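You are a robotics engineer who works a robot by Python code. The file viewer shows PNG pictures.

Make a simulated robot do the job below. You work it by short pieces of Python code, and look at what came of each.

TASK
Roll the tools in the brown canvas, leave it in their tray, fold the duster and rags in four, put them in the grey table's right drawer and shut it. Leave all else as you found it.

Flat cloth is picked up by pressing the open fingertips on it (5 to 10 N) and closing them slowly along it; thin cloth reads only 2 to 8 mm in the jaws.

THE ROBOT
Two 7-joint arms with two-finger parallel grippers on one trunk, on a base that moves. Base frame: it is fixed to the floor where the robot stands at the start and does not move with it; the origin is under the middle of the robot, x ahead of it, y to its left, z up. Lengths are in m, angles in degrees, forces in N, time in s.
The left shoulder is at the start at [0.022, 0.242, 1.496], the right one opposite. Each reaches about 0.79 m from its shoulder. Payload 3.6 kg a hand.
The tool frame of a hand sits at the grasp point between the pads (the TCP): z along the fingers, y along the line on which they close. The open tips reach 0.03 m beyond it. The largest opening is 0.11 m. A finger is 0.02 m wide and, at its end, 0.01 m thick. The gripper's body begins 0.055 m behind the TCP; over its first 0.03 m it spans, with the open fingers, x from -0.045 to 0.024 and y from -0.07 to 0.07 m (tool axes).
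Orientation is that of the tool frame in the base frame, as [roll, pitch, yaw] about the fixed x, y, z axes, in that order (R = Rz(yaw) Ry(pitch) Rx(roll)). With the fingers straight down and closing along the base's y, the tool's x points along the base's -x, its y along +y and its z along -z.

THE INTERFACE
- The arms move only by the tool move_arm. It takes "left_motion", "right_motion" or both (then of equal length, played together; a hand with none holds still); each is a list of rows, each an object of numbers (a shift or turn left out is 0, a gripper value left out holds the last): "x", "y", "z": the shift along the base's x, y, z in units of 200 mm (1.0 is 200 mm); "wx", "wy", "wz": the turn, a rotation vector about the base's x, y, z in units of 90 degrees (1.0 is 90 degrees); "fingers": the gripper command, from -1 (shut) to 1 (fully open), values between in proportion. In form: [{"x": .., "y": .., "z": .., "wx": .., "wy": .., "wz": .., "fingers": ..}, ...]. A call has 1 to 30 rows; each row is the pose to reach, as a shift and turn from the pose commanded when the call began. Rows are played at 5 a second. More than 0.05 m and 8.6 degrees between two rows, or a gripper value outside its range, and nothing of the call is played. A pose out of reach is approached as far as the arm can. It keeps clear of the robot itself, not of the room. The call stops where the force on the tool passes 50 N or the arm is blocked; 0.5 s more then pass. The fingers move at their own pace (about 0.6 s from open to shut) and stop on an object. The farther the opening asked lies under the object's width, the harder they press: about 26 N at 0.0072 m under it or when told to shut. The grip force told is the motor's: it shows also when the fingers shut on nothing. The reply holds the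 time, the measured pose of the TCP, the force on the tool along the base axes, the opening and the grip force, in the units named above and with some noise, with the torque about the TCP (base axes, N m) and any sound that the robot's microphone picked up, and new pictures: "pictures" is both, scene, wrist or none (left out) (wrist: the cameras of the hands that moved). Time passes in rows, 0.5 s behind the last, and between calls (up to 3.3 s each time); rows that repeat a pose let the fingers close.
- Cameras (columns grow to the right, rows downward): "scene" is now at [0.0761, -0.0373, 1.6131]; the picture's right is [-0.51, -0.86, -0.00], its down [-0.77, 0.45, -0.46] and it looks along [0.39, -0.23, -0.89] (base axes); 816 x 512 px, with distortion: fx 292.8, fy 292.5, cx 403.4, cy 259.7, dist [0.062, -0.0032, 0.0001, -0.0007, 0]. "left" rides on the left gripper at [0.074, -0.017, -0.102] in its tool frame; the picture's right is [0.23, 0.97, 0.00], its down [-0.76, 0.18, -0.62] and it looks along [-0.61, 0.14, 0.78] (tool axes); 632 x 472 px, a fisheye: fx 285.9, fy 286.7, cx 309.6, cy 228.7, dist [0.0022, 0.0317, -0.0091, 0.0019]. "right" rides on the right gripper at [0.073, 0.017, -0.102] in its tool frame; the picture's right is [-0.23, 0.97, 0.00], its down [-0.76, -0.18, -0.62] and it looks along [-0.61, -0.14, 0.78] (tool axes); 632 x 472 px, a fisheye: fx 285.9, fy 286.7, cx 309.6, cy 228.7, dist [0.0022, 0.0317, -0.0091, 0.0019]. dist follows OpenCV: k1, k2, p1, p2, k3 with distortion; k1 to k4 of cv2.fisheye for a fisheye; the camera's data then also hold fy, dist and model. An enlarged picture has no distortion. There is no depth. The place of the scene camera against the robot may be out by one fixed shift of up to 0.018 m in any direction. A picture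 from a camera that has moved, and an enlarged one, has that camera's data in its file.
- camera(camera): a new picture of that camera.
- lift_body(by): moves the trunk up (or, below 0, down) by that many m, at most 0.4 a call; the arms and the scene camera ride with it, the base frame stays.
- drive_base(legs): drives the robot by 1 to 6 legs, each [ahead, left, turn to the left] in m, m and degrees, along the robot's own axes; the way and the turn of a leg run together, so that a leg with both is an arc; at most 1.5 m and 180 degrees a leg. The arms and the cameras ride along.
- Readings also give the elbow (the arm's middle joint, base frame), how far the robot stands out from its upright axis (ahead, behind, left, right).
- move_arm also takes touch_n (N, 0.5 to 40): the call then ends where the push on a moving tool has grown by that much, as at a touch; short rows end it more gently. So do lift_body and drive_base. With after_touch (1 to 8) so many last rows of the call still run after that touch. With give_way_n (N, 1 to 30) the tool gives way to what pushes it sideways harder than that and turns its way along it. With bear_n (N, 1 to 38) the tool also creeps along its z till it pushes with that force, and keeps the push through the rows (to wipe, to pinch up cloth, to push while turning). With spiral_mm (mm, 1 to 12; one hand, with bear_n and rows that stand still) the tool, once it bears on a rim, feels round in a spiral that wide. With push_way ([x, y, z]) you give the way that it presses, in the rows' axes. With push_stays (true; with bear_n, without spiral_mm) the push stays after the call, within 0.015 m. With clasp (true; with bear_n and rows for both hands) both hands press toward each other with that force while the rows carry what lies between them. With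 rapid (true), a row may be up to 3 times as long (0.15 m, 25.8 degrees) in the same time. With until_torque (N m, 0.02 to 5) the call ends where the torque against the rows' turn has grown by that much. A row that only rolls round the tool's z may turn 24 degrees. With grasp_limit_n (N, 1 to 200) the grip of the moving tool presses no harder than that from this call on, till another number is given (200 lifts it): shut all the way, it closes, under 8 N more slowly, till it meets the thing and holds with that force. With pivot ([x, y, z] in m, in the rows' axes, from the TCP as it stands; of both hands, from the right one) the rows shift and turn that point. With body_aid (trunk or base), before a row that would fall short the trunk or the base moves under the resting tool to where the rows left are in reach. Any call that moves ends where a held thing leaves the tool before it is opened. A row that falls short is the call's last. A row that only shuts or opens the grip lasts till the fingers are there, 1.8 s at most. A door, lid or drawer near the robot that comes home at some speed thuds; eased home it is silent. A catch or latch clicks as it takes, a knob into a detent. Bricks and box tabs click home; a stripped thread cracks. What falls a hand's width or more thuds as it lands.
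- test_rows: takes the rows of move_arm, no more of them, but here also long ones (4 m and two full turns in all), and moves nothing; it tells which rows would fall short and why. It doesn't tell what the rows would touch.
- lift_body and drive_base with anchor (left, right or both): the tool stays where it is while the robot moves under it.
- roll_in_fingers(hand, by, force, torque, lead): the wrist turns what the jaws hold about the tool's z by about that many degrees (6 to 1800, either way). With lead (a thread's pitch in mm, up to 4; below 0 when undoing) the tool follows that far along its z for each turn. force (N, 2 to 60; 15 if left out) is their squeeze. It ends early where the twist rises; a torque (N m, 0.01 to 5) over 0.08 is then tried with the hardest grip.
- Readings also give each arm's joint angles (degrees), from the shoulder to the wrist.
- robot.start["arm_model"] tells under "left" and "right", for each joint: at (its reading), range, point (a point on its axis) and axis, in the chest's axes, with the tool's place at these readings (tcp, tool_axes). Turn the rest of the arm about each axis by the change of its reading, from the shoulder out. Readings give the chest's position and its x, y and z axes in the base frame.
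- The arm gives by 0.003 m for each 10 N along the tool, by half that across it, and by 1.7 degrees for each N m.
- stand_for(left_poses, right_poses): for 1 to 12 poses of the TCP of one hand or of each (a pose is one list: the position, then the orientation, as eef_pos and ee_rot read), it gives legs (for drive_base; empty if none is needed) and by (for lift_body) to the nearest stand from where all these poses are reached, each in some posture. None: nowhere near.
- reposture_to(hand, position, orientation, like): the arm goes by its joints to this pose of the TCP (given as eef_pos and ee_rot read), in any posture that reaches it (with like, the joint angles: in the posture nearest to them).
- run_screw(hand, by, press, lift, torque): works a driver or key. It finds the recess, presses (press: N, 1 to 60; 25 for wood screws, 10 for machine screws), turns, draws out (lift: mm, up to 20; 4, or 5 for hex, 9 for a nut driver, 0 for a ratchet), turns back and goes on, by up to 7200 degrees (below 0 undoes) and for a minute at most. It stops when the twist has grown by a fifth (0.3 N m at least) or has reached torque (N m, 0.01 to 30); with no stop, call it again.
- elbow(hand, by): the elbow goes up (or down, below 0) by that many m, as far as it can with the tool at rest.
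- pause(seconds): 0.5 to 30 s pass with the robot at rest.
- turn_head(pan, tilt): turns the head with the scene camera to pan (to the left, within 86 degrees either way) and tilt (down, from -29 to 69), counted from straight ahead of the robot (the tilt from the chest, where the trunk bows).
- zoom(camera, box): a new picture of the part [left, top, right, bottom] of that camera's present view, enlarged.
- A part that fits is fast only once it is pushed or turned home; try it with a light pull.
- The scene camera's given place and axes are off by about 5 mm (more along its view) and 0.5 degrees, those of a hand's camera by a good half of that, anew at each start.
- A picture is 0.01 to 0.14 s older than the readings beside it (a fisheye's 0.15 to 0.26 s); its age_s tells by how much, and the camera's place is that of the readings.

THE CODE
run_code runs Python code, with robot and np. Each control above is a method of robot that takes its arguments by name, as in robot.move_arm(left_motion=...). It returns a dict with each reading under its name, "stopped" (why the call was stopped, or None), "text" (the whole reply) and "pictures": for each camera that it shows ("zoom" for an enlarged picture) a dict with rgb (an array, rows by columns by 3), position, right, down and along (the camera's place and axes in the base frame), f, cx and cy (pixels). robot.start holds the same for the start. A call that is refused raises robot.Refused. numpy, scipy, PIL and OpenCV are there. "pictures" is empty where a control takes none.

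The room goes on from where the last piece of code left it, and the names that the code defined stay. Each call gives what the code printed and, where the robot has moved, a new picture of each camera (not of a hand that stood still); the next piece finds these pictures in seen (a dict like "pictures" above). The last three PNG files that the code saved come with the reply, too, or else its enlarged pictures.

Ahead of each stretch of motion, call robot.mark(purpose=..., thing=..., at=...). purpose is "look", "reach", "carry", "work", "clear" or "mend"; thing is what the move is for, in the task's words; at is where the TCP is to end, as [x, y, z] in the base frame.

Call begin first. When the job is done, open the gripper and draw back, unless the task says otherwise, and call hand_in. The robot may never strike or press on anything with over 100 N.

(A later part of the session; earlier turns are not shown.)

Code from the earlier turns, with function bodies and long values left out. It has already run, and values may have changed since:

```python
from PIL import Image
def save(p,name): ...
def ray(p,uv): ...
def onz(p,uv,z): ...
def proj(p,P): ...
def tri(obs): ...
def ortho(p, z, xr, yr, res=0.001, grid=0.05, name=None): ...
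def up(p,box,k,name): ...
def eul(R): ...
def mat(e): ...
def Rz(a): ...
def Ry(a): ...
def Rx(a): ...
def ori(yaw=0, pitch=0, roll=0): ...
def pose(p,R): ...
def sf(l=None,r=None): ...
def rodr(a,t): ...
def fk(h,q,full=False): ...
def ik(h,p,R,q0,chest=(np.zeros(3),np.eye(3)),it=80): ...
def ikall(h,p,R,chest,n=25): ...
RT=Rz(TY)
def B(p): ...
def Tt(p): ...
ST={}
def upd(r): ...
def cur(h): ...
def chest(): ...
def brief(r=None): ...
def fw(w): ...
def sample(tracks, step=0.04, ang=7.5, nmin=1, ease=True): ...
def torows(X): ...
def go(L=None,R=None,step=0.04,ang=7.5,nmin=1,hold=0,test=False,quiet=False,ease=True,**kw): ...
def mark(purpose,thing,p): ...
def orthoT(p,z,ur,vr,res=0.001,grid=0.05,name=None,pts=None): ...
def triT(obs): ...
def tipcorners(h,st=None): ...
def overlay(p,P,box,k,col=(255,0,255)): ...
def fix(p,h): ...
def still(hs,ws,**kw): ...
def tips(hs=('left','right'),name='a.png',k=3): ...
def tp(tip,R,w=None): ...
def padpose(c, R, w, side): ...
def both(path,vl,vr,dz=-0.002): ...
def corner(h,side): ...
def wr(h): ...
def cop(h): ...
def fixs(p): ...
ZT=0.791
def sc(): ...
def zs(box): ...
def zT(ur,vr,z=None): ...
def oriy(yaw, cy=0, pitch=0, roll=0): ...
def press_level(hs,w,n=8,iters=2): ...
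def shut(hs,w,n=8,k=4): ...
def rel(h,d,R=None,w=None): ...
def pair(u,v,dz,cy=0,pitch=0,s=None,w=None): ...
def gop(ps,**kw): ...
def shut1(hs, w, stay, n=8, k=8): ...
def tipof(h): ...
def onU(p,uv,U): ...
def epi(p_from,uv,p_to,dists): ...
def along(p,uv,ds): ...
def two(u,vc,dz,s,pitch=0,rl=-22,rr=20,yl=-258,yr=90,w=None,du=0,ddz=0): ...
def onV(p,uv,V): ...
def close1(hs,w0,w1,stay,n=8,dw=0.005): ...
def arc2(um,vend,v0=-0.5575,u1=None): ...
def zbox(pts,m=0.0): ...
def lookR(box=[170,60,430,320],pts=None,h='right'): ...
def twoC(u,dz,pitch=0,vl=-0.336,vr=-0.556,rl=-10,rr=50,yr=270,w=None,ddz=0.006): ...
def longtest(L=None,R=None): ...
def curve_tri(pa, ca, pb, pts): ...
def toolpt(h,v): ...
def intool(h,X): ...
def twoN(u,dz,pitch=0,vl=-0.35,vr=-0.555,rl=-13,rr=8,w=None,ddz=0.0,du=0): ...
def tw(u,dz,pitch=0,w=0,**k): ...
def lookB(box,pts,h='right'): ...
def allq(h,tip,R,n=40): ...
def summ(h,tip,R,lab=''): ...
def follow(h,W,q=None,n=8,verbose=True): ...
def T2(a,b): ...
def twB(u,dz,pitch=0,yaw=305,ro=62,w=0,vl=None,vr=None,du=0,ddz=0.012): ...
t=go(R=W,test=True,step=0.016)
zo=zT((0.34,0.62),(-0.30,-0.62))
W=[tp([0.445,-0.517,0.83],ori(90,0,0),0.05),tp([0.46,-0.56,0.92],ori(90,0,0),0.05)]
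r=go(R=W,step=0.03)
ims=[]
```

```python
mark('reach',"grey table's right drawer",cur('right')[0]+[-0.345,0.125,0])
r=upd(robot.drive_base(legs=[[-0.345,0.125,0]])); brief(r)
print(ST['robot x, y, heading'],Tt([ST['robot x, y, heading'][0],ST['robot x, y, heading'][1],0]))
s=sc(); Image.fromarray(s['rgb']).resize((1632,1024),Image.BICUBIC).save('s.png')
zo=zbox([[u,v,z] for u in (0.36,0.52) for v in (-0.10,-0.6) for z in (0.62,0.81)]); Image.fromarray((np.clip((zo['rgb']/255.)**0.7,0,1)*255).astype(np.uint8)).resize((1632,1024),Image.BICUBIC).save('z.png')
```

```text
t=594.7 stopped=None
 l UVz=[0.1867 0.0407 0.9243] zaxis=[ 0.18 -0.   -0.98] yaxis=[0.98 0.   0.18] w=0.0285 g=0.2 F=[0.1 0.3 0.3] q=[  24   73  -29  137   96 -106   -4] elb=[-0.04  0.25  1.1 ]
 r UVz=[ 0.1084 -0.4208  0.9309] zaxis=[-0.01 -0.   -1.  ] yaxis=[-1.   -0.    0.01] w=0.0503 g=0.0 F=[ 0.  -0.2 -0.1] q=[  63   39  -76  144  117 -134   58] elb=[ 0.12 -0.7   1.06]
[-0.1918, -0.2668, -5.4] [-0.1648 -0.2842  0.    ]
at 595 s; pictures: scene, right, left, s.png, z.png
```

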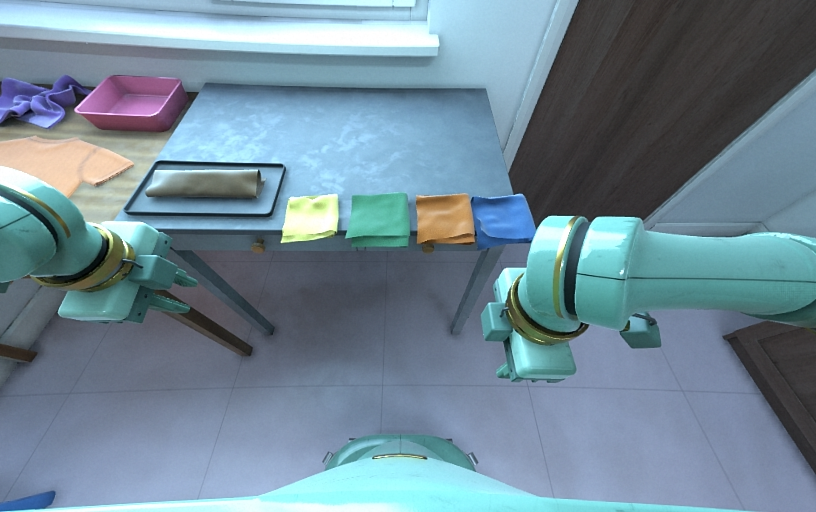

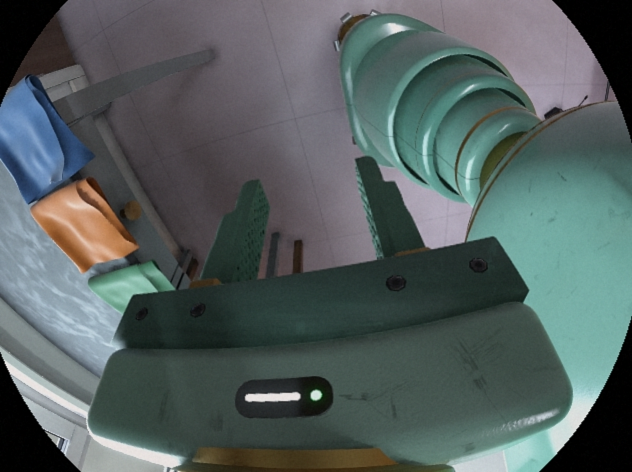

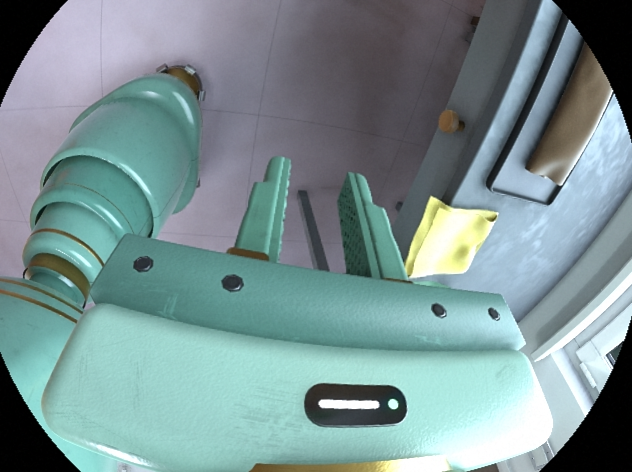

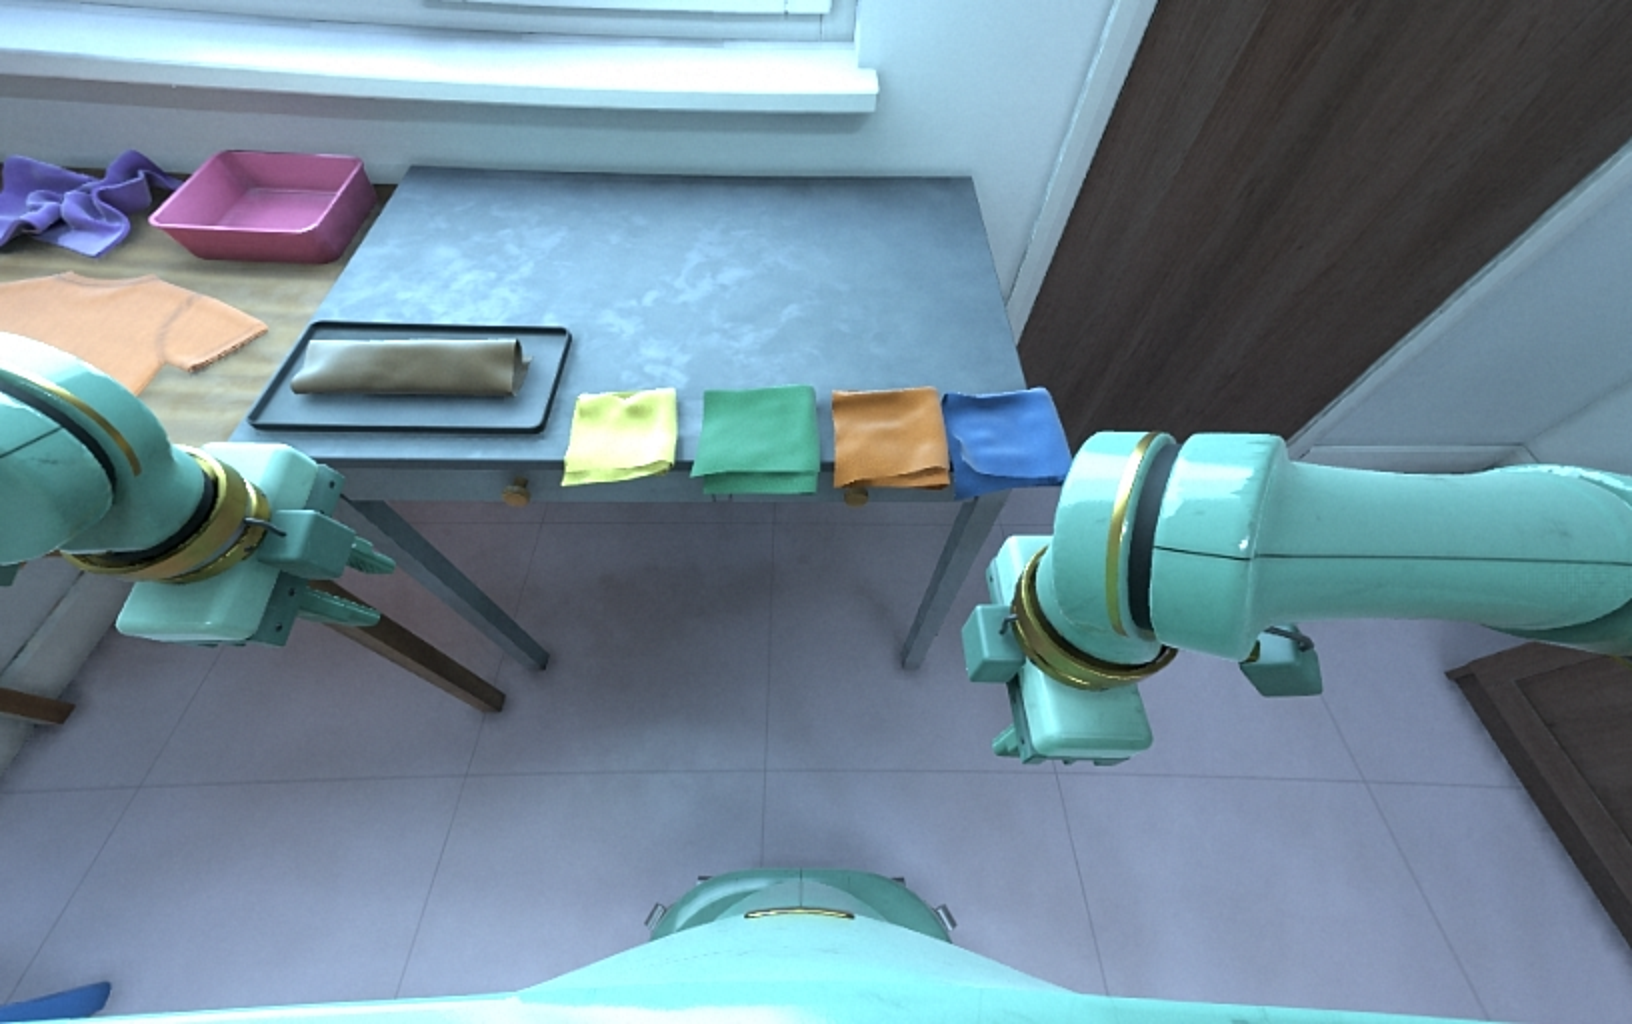

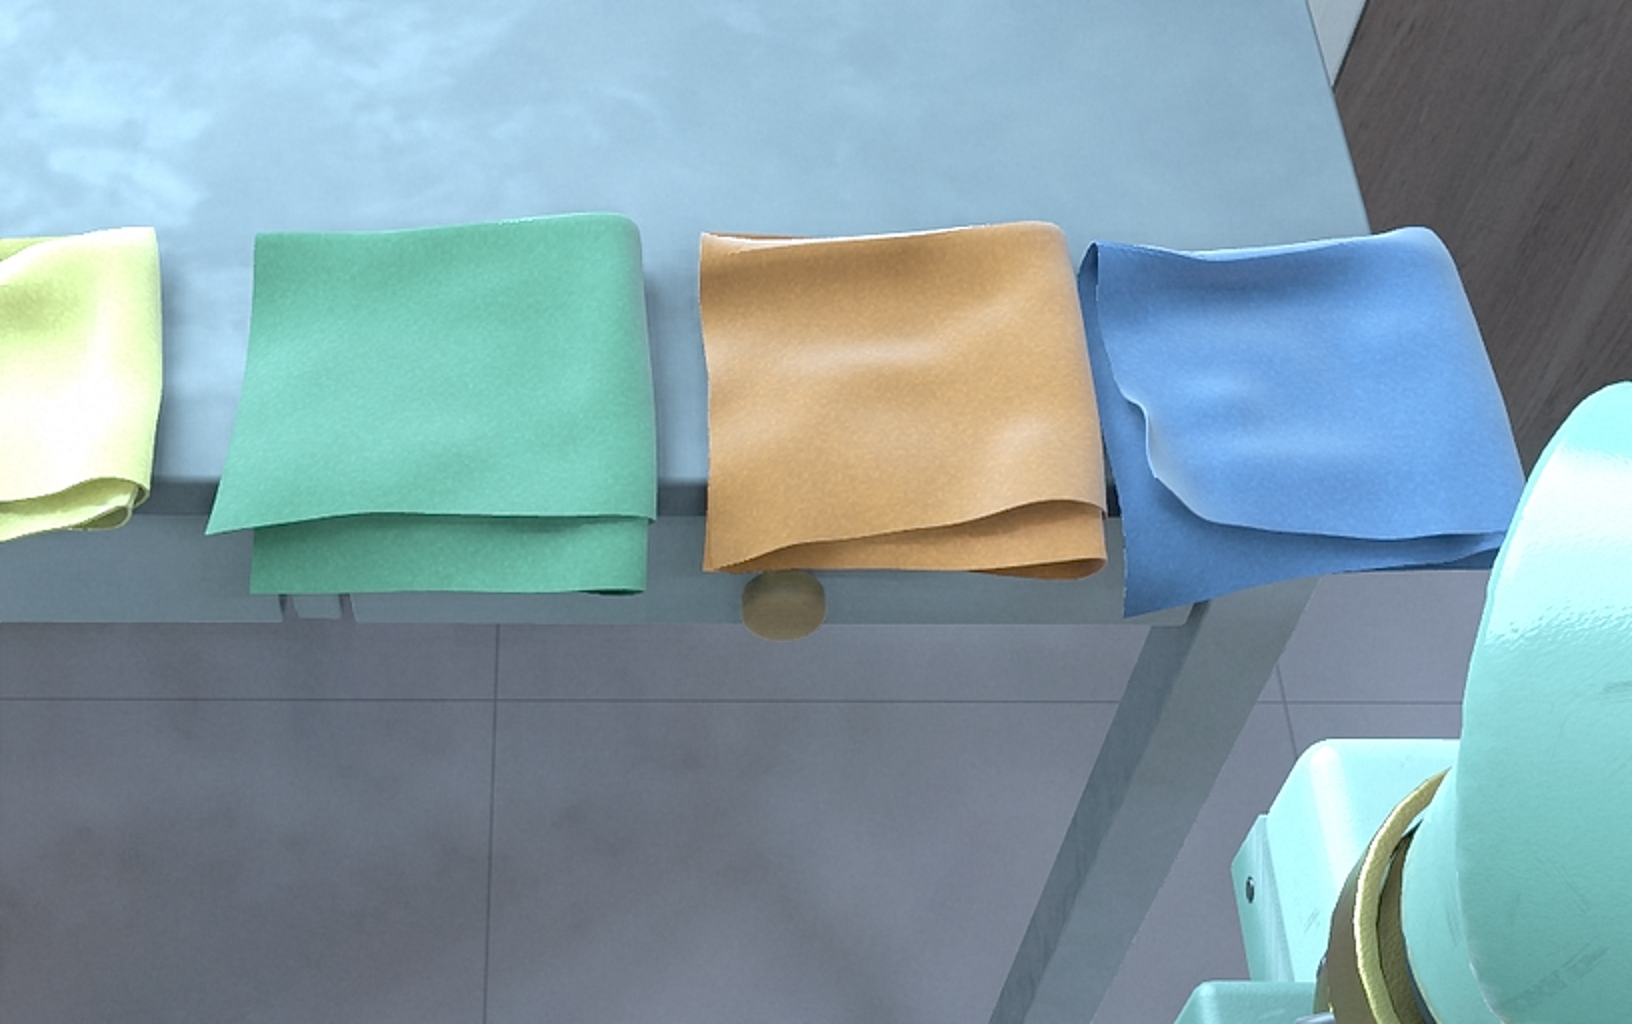

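```python
z=robot.zoom(camera='right',box=[10,90,230,310])['pictures']['zoom']; zr=fix(z,'right'); Image.fromarray((np.clip((z['rgb']/255.)**0.55,0,1)*255).astype(np.uint8)).resize((1264,1264),Image.BICUBIC).save('zr.png')
z=robot.zoom(camera='left',box=[370,60,550,290])['pictures']['zoom']; zl=fix(z,'left'); print(z['rgb'].shape); Image.fromarray((np.clip((z['rgb']/255.)**0.8,0,1)*255).astype(np.uint8)).resize((z['rgb'].shape[1]*2,z['rgb'].shape[0]*2),Image.BICUBIC).save('zl.png')
print(np.round(onz(zo,np.array([(680,480),(190,478)])/2,ZT)@np.eye(3),4), np.round(Tt(onz(zo,np.array([(680,480),(190,478)])/2,ZT)),4))
```

```text
(632, 632, 3)
[[ 0.3717 -0.347   0.791 ]
 [ 0.3877 -0.1881  0.791 ]] [[ 0.4038 -0.3091  0.791 ]
 [ 0.4042 -0.1493  0.791 ]]
at 595 s; pictures: zr.png, zl.png
```

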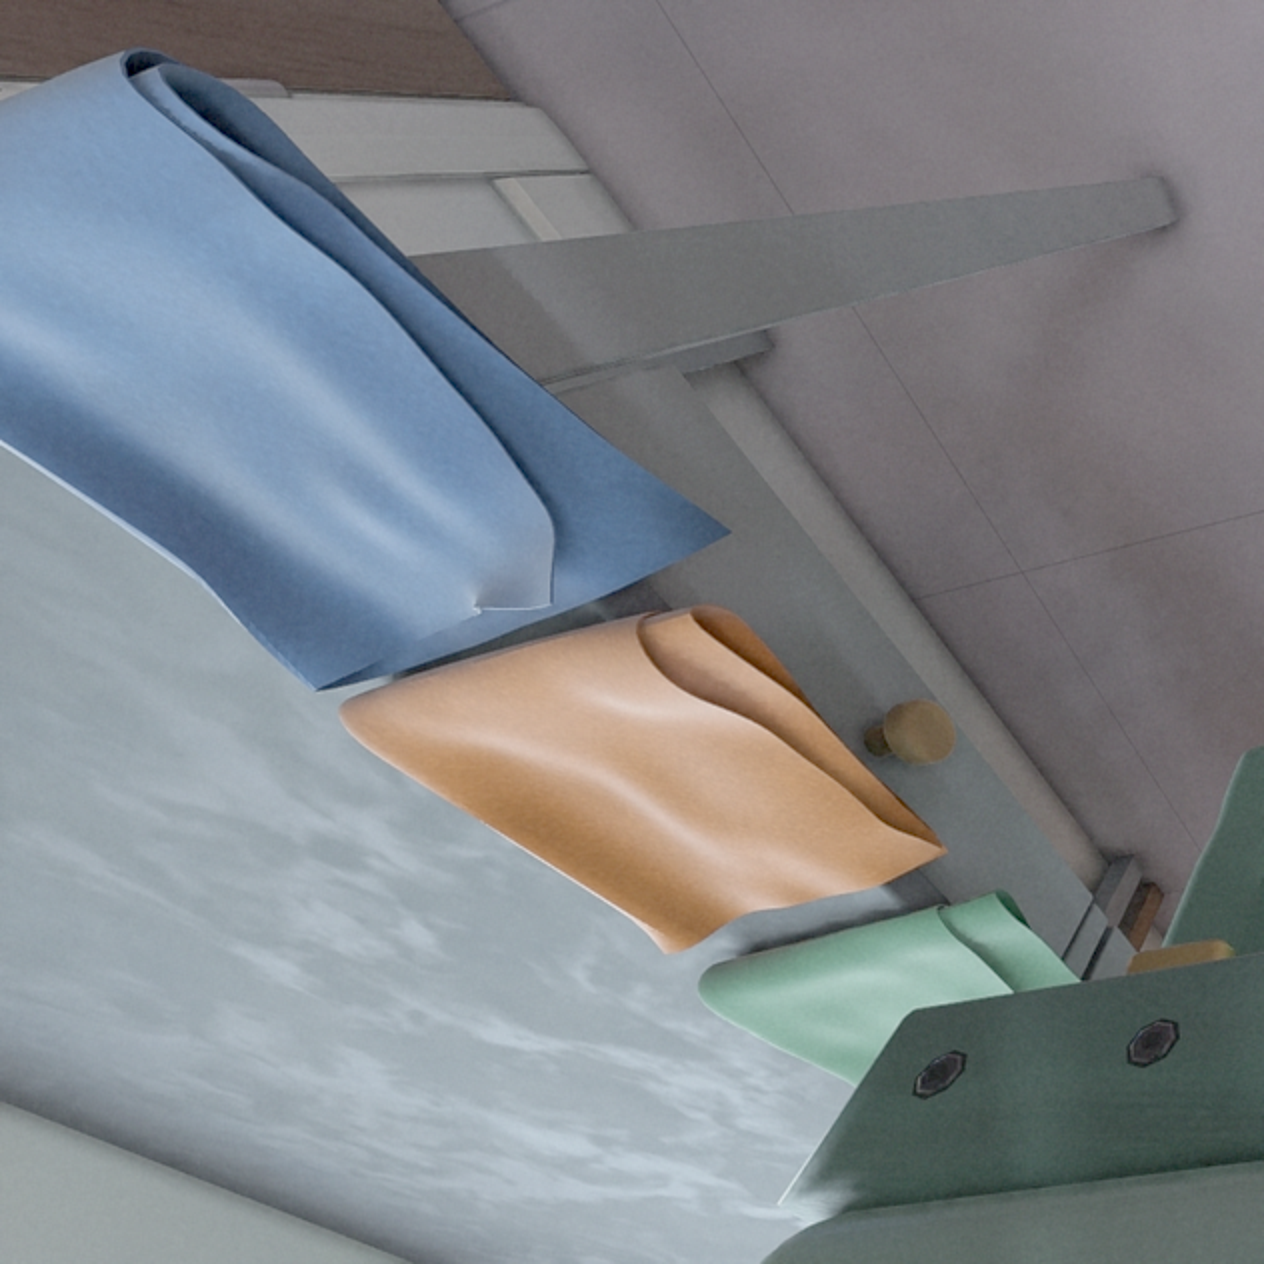

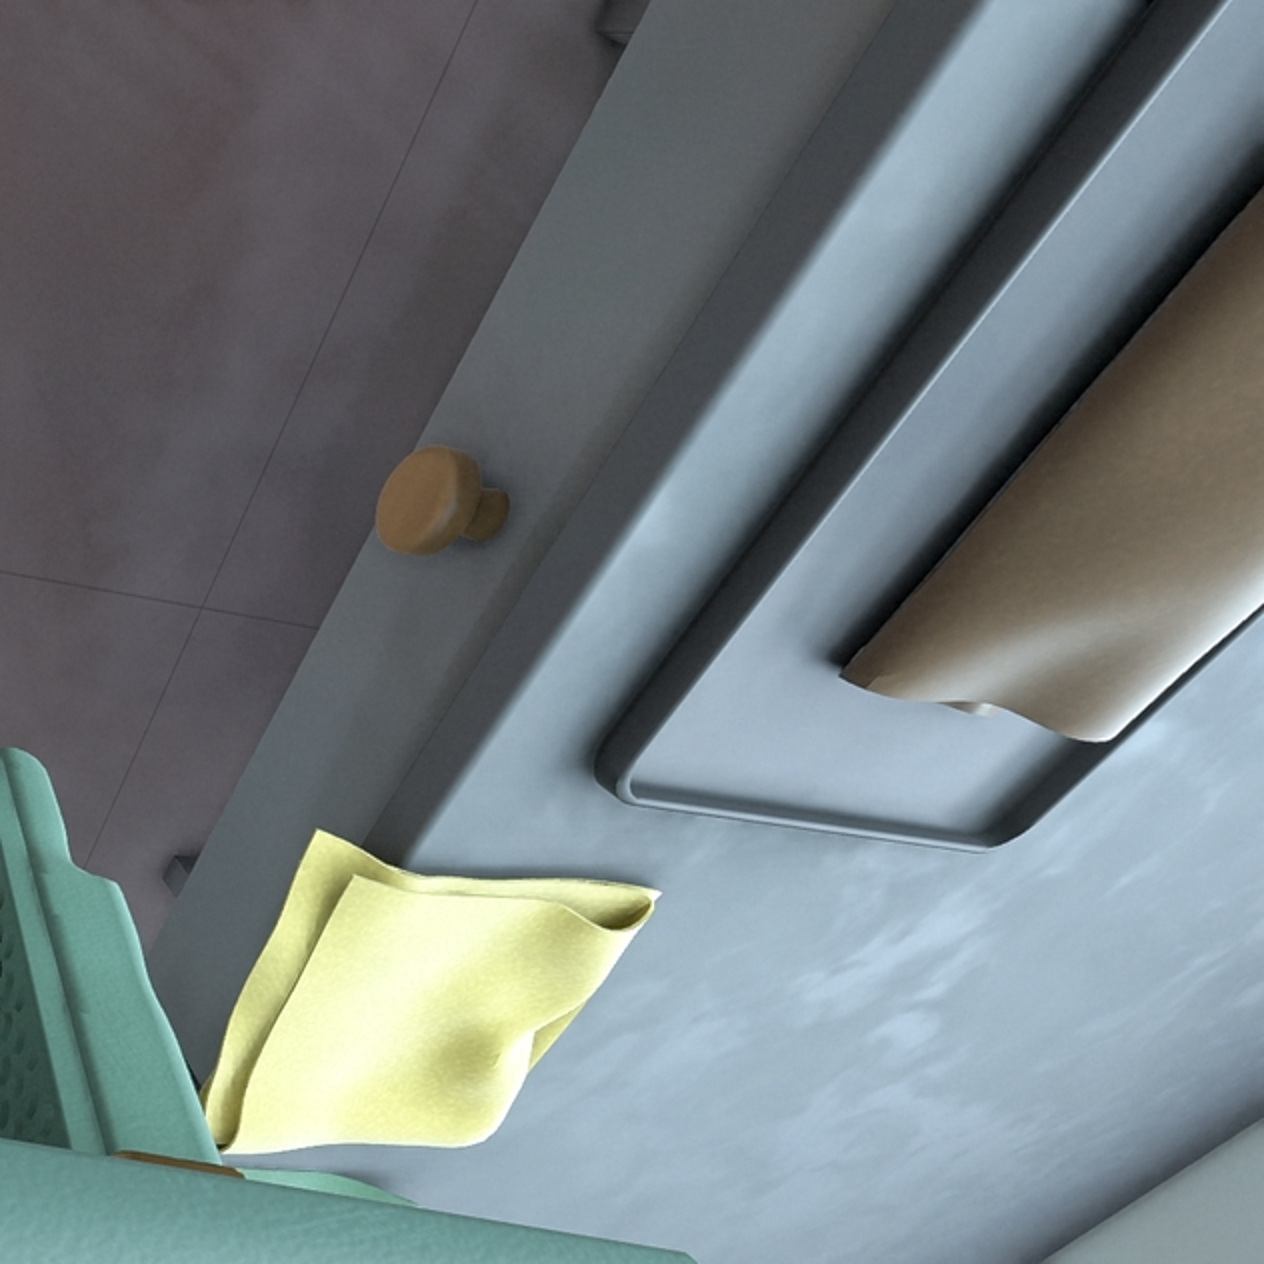

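```python
print('knob face',T2((784,612),(925,732)))
print('knob head mid',T2((783,604),(918,732)))
print('front BR',T2((1183,625),(678,368)))
print('front BL',T2((356,622),(1090,905)))
print('blue D',T2((1127,615),(731,533)))
print('orange corner',T2((703,571),(947,851)))
print('orange fold low',T2((1104,562),(715,606)))
print('green fold low',T2((644,590),(1003,892)))
print('table lower edge',T2((680,515),(930,885)))
# left knob shape from left camera at V of its axis
s=sc(); zk=zbox([[u,v,z] for u in (0.37,0.44) for v in (0.12,0.0) for z in (0.68,0.76)]); Image.fromarray(zk['rgb']).resize((1632,1024),Image.BICUBIC).save('z2.png')
d=0.7; print('knob dia', (826-741)/2/zo['f']*np.linalg.norm(B([0.4,-0.35,0.715])-zo['position']))
```

```text
knob face (array([ 0.3982, -0.3473,  0.7202]), [0.0014, 0.0014])
knob head mid (array([ 0.4028, -0.3473,  0.7186]), [0.0013, 0.0013])
front BR (array([ 0.42  , -0.5009,  0.6797]), [0.0015, 0.0015])
front BL (array([ 0.4227, -0.19  ,  0.6778]), [0.0005, 0.0005])
blue D (array([ 0.3661, -0.4541,  0.7655]), [0.0022, 0.0022])
orange corner (array([ 0.378 , -0.316 ,  0.7734]), [0.0018, 0.0018])
orange fold low (array([ 0.3662, -0.44  ,  0.7919]), [0.0044, 0.0044])
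green fold low (array([ 0.3614, -0.2959,  0.7833]), [0.0037, 0.0037])
table lower edge (array([ 0.3899, -0.3073,  0.7838]), [0.0045, 0.0045])
knob dia 0.030424578898715835
at 595 s; pictures: z2.png
```

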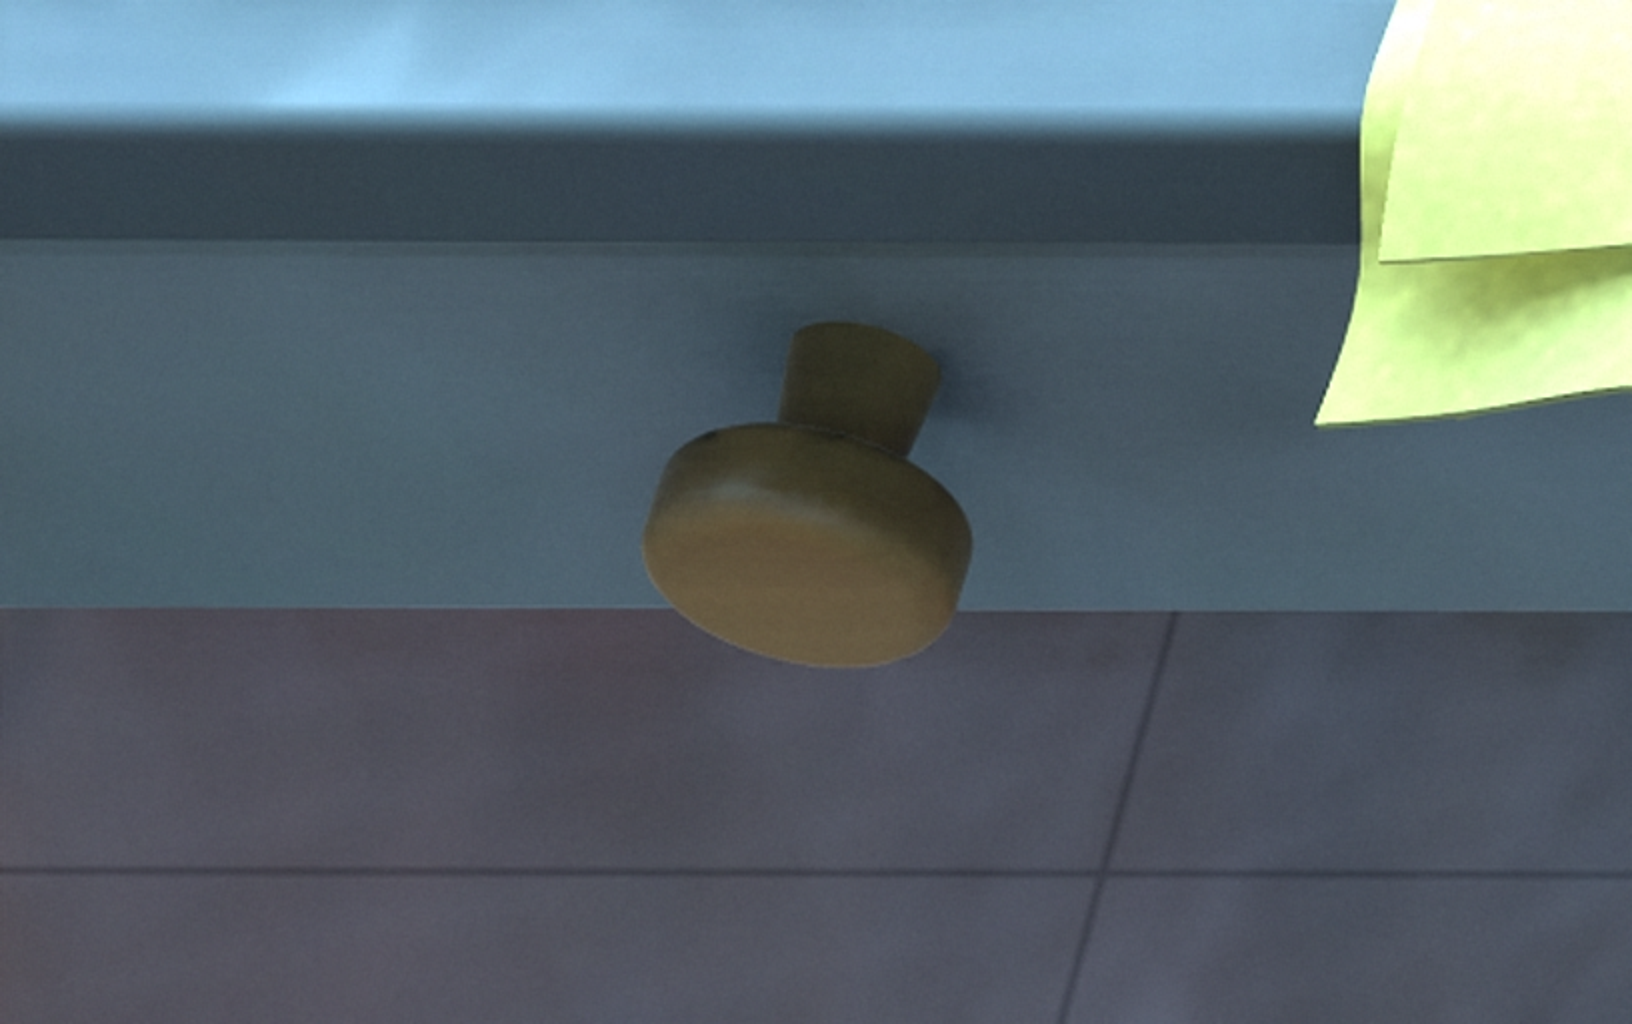

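```python
K=np.array([0.401,-0.347,0.719])
def kp(u,pitch,w,back=0.0,v=None,z=None):
    R=ori(0,pitch,0); zt=(RT.T@R)[:,2]
    return tp(np.array([u,K[1] if v is None else v,K[2] if z is None else z])+zt*(0.011-back),R,w)
W=[tp([0.24,-0.39,0.82],ori(45,-30,0),0.055),kp(K[0],-62,0.055,0.05)]
longtest(R=W+[kp(K[0],-62,0.055),kp(0.30,-56,0),kp(0.22,-42,0),kp(0.16,-30,0),kp(0.12,-20,0),kp(0.09,-12,0)])
t=go(R=W,test=True,step=0.035)
if 'every row' in t['text']:
    mark('reach',"grey table's right drawer",W[-1][0])
    r=go(R=W,step=0.035)
    zr,zo=lookB([190,20,430,260],[[u,v,z] for u in (0.33,0.44) for v in (-0.28,-0.42) for z in (0.68,0.78)],'right')
```

```text
every row is in reach
16 rows: every row is in reach
t=598.2 stopped=None
 l UVz=[0.1875 0.0404 0.924 ] zaxis=[ 0.18 -0.   -0.98] yaxis=[0.98 0.   0.18] w=0.0285 g=0.1 F=[-0.   0.2  0.3] q=[  24   73  -29  137   96 -106   -4] elb=[-0.04  0.25  1.1 ]
 r UVz=[ 0.341  -0.3474  0.7514] zaxis=[ 0.88  0.   -0.47] yaxis=[-0.  1.  0.] w=0.0533 g=0.0 F=[-1.6 -0.3 -0.2] q=[ 37  18 -78  86 -11 -76 114] elb=[ 0.06 -0.6   0.93]
 right joints allow a turn about the tool's z of: [100.0, -340.0]
at 598 s; pictures: scene, right, z.png, zr.png
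```

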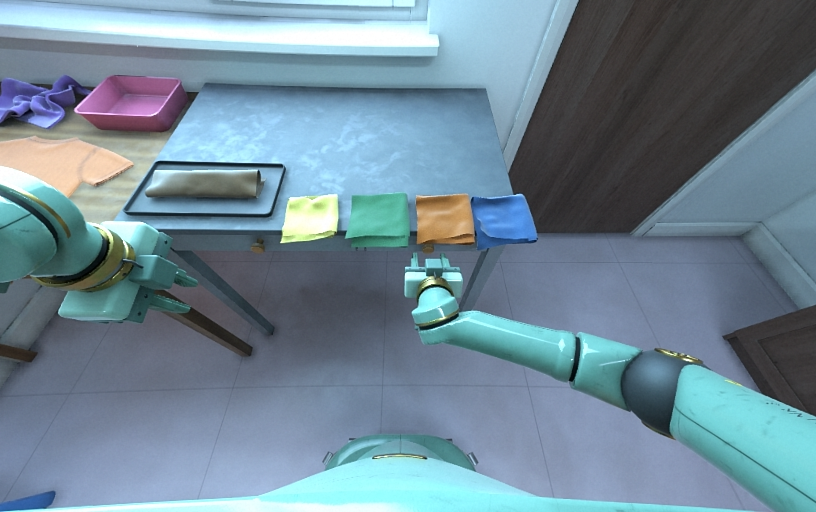

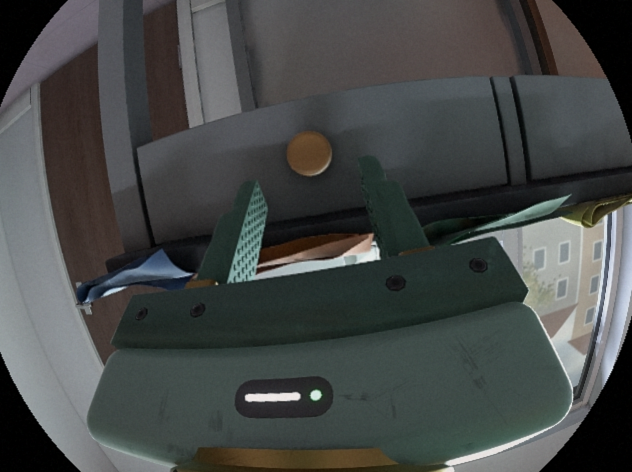

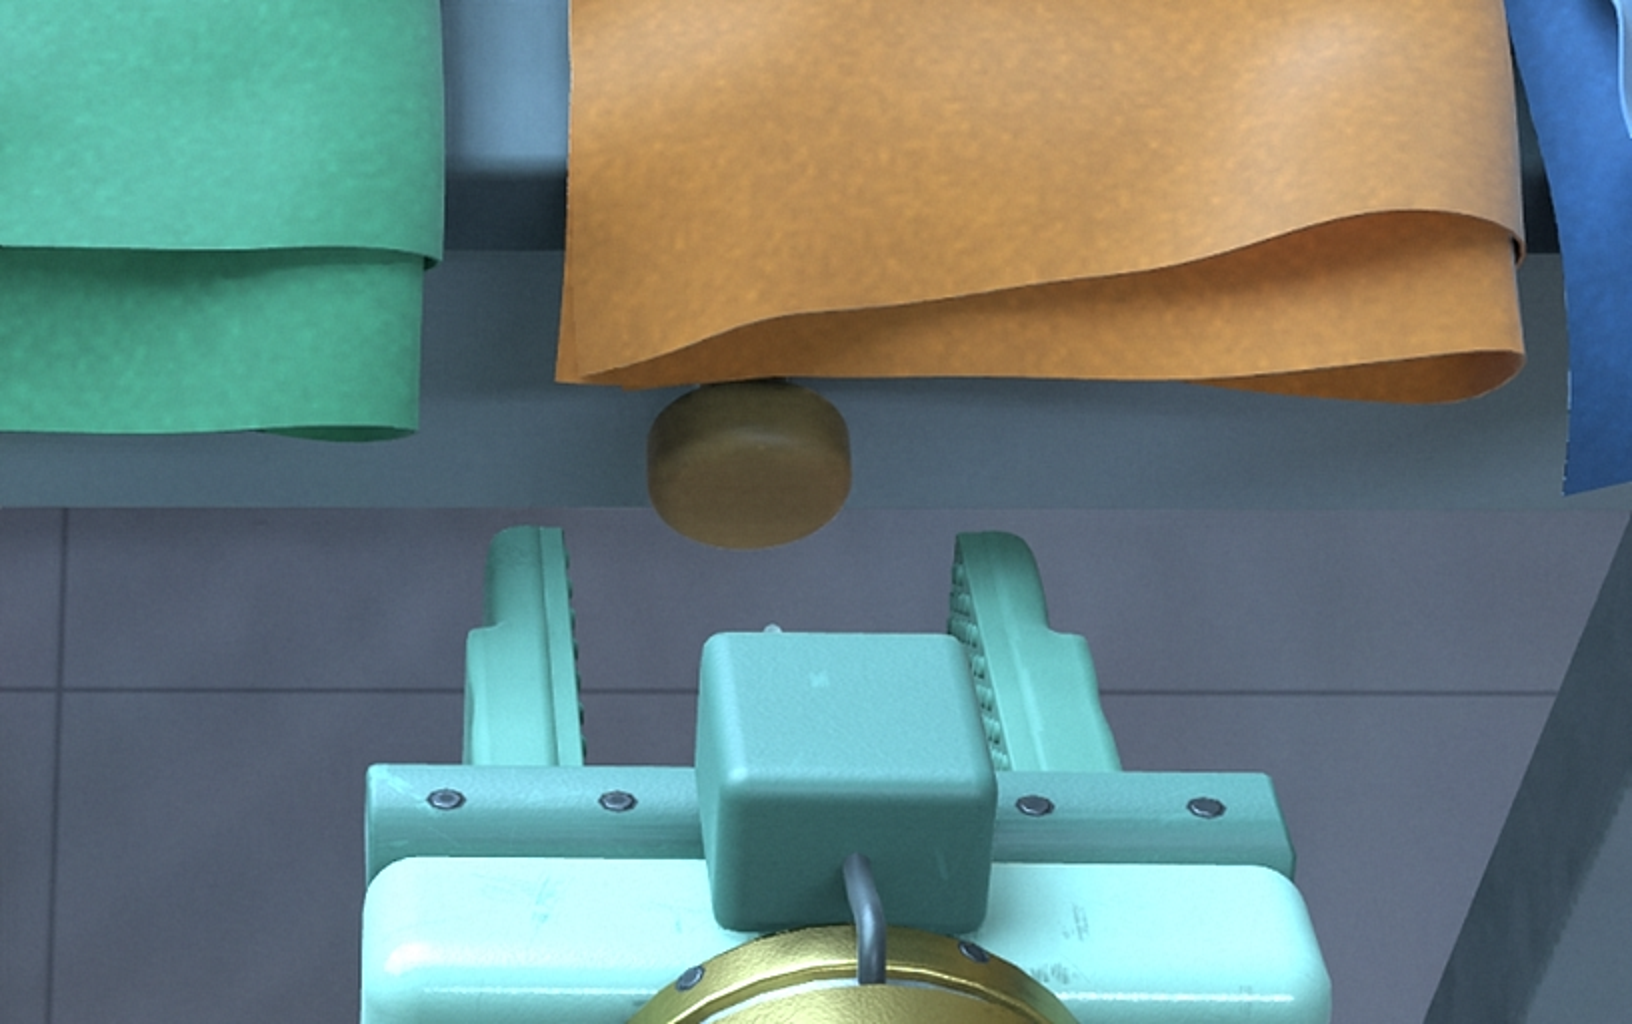

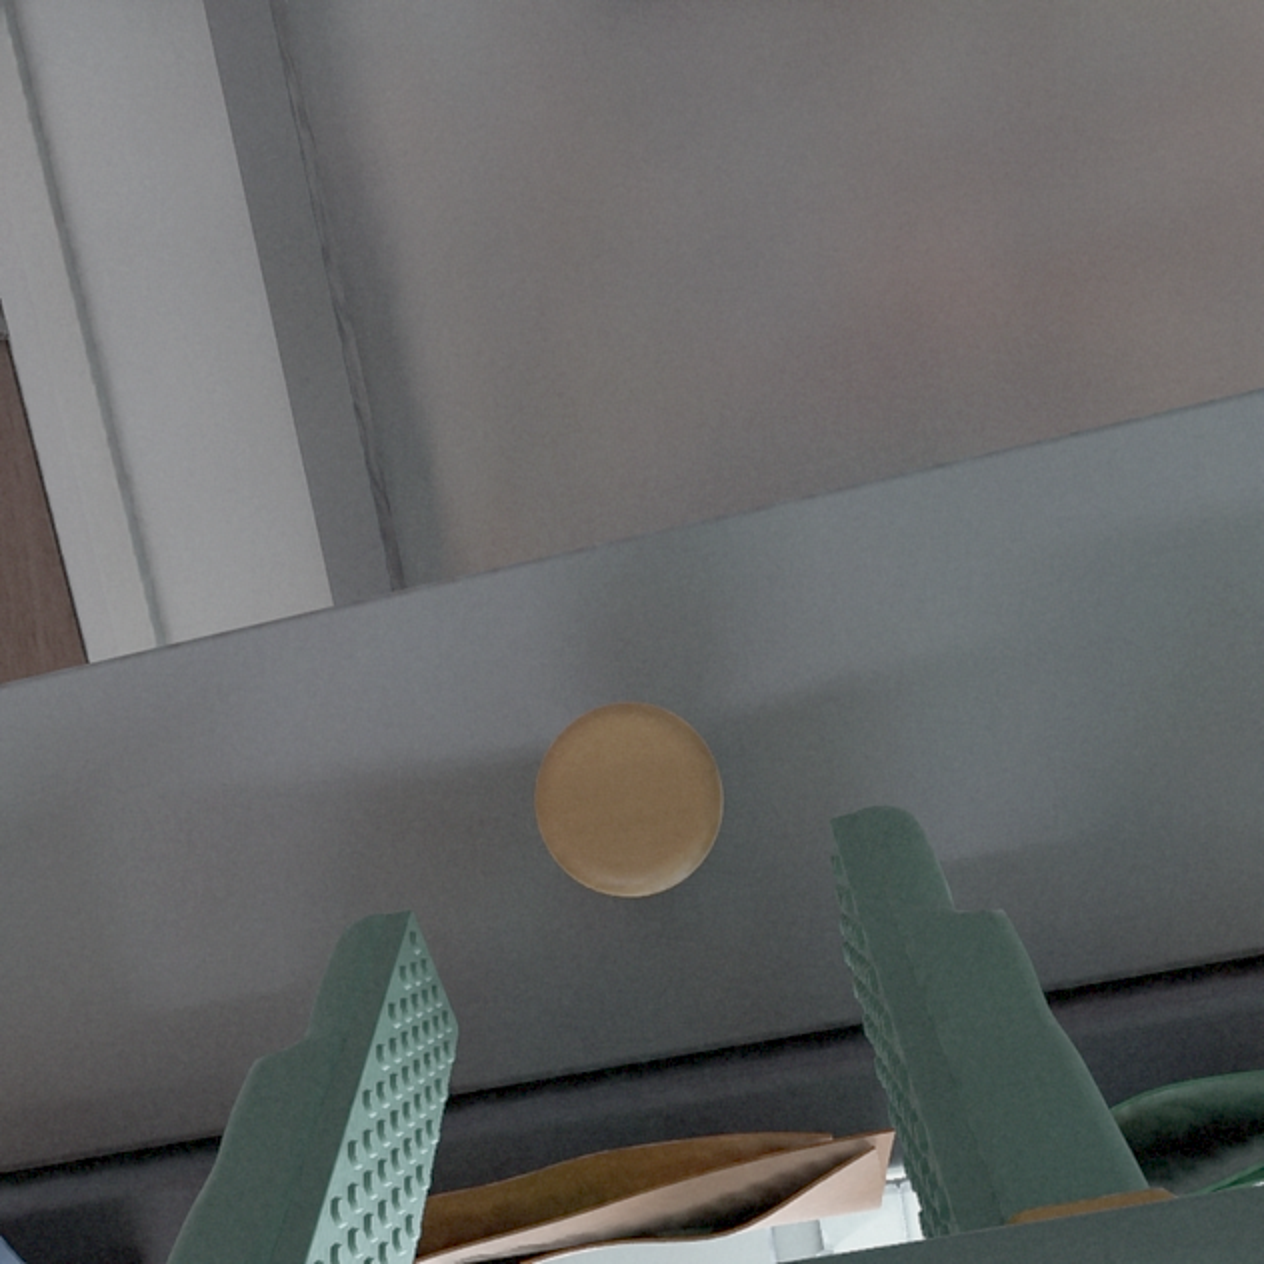

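```python
print('head mid',T2((749,463),(629,799)))
print('fingertip L upper inner',T2((562,528),(878,1000)))
print(np.round(onU(zr,np.array([(629,799),(535,799),(723,799),(640,535),(640,1070)])/2,0.402),4))
print(np.round(onU(zr,np.array([(640,535),(640,1062)])/2,0.424),4), np.round(onU(zo,np.array([(749,508)])/2,0.424),4), T2((749,508),(600,545)))
print(tipof('right'), np.round(onU(zo,np.array([(562,528),(957,533)])/2,tipof('right')[0]+0.0047),4))
```

```text
head mid (array([ 0.4058, -0.3472,  0.7172]), [0.0009, 0.0009])
fingertip L upper inner (array([ 0.3709, -0.3172,  0.7522]), [0.0009, 0.0009])
[[ 0.402  -0.346   0.7175]
 [ 0.402  -0.3605  0.7144]
 [ 0.402  -0.3317  0.7206]
 [ 0.402  -0.3367  0.6806]
 [ 0.402  -0.3529  0.7596]]
[[ 0.424  -0.3375  0.6742]
 [ 0.424  -0.3554  0.7612]] [[ 0.424  -0.3517  0.6777]] (array([ 0.4268, -0.3484,  0.6735]), [0.0037, 0.0037])
[ 0.3675 -0.3473  0.7373] [[ 0.3722 -0.3183  0.7505]
 [ 0.3722 -0.3734  0.7494]]
at 598 s; pictures: none, as the robot has not moved
```

```python
K=np.array([0.4035,-0.347,0.7175])
W=[kp(K[0],-62,0.046)]
mark('reach',"grey table's right drawer",W[-1][0])
r=go(R=W,step=0.014,quiet=True); print(r['stopped'],r['right_ft_force'])
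brief(still(['right'],[0.03,0.0,0.0]))
mark('work',"grey table's right drawer",cur('right')[0]+[-0.03,0,0])
r=go(R=[rel('right',[-0.03,0,0],w=0)],step=0.006,touch_n=22,ease=False)
```

```text
None [-1.5, 0.1, 0.0]
t=600.5 stopped=None
 l UVz=[0.1874 0.0401 0.924 ] zaxis=[ 0.17 -0.   -0.98] yaxis=[0.98 0.   0.17] w=0.0285 g=0.0 F=[-0.   0.2  0.2] q=[  24   73  -29  137   96 -106   -4] elb=[-0.04  0.25  1.1 ]
 r UVz=[ 0.3865 -0.3488  0.7259] zaxis=[ 0.88 -0.01 -0.47] yaxis=[ 0.  1. -0.] w=0.0296 g=26.0 F=[-2.7 -3.9  0. ] q=[ 41  13 -79  70 -14 -66 115] elb=[ 0.08 -0.57  0.94]
 right joints allow a turn about the tool's z of: [100.0, -330.0]
t=602.1 stopped=None
 l UVz=[0.1878 0.0401 0.9239] zaxis=[ 0.17 -0.   -0.98] yaxis=[0.98 0.   0.17] w=0.0285 g=0.0 F=[-0.1  0.2  0.2] q=[  24   73  -29  137   96 -106   -4] elb=[-0.04  0.25  1.1 ]
 r UVz=[ 0.3583 -0.349   0.7261] zaxis=[ 0.88 -0.01 -0.47] yaxis=[ 0.01  1.   -0.  ] w=0.0296 g=26.2 F=[ 1.7 -4.4 -0.2] q=[ 38  15 -79  76 -14 -71 116] elb=[ 0.06 -0.58  0.93]
 right joints allow a turn about the tool's z of: [100.0, -340.0]
at 602 s; pictures: scene, right
```

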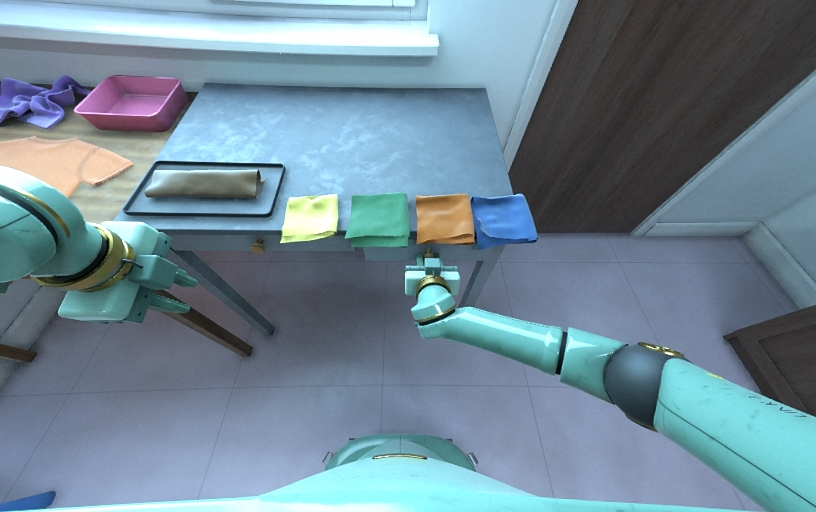

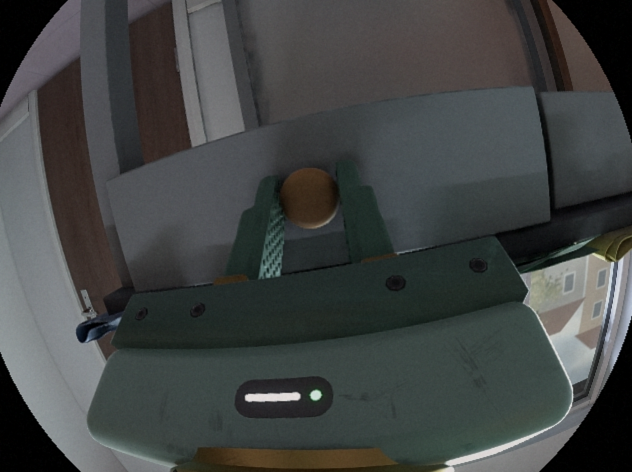

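```python
kc=toolpt('right',[0,0,-0.011]) if False else tipof('right')-0.011*(RT.T@cur('right')[1])[:,2]; print(kc)
W=[kp(u,p,0,v=kc[1]-0.001,z=kc[2]) for u,p in ((0.32,-59),(0.26,-50),(0.205,-40))]
mark('work',"grey table's right drawer",W[-1][0])
r=go(R=W,step=0.014)
zo=zbox([[u,v,z] for u in (0.16,0.45) for v in (-0.15,-0.55) for z in (0.67,0.80)]); Image.fromarray((np.clip((zo['rgb']/255.)**0.8,0,1)*255).astype(np.uint8)).resize((1632,1024),Image.BICUBIC).save('z.png')
```

```text
[ 0.375  -0.3491  0.7172]
t=605.1 stopped=None
 l UVz=[0.1874 0.0401 0.924 ] zaxis=[ 0.17 -0.   -0.98] yaxis=[0.98 0.   0.17] w=0.0285 g=0.0 F=[-0.1  0.2  0.1] q=[  24   73  -29  137   96 -106   -4] elb=[-0.04  0.25  1.1 ]
 r UVz=[ 0.1928 -0.3504  0.7328] zaxis=[ 0.65 -0.   -0.76] yaxis=[ 0.  1. -0.] w=0.0296 g=25.8 F=[ 2.1 -5.8  3.8] q=[ 21  23 -74 108   8 -95 107] elb=[-0.02 -0.62  0.91]
 right joints allow a turn about the tool's z of: [110.0, -350.0]
at 605 s; pictures: scene, right, z.png
```

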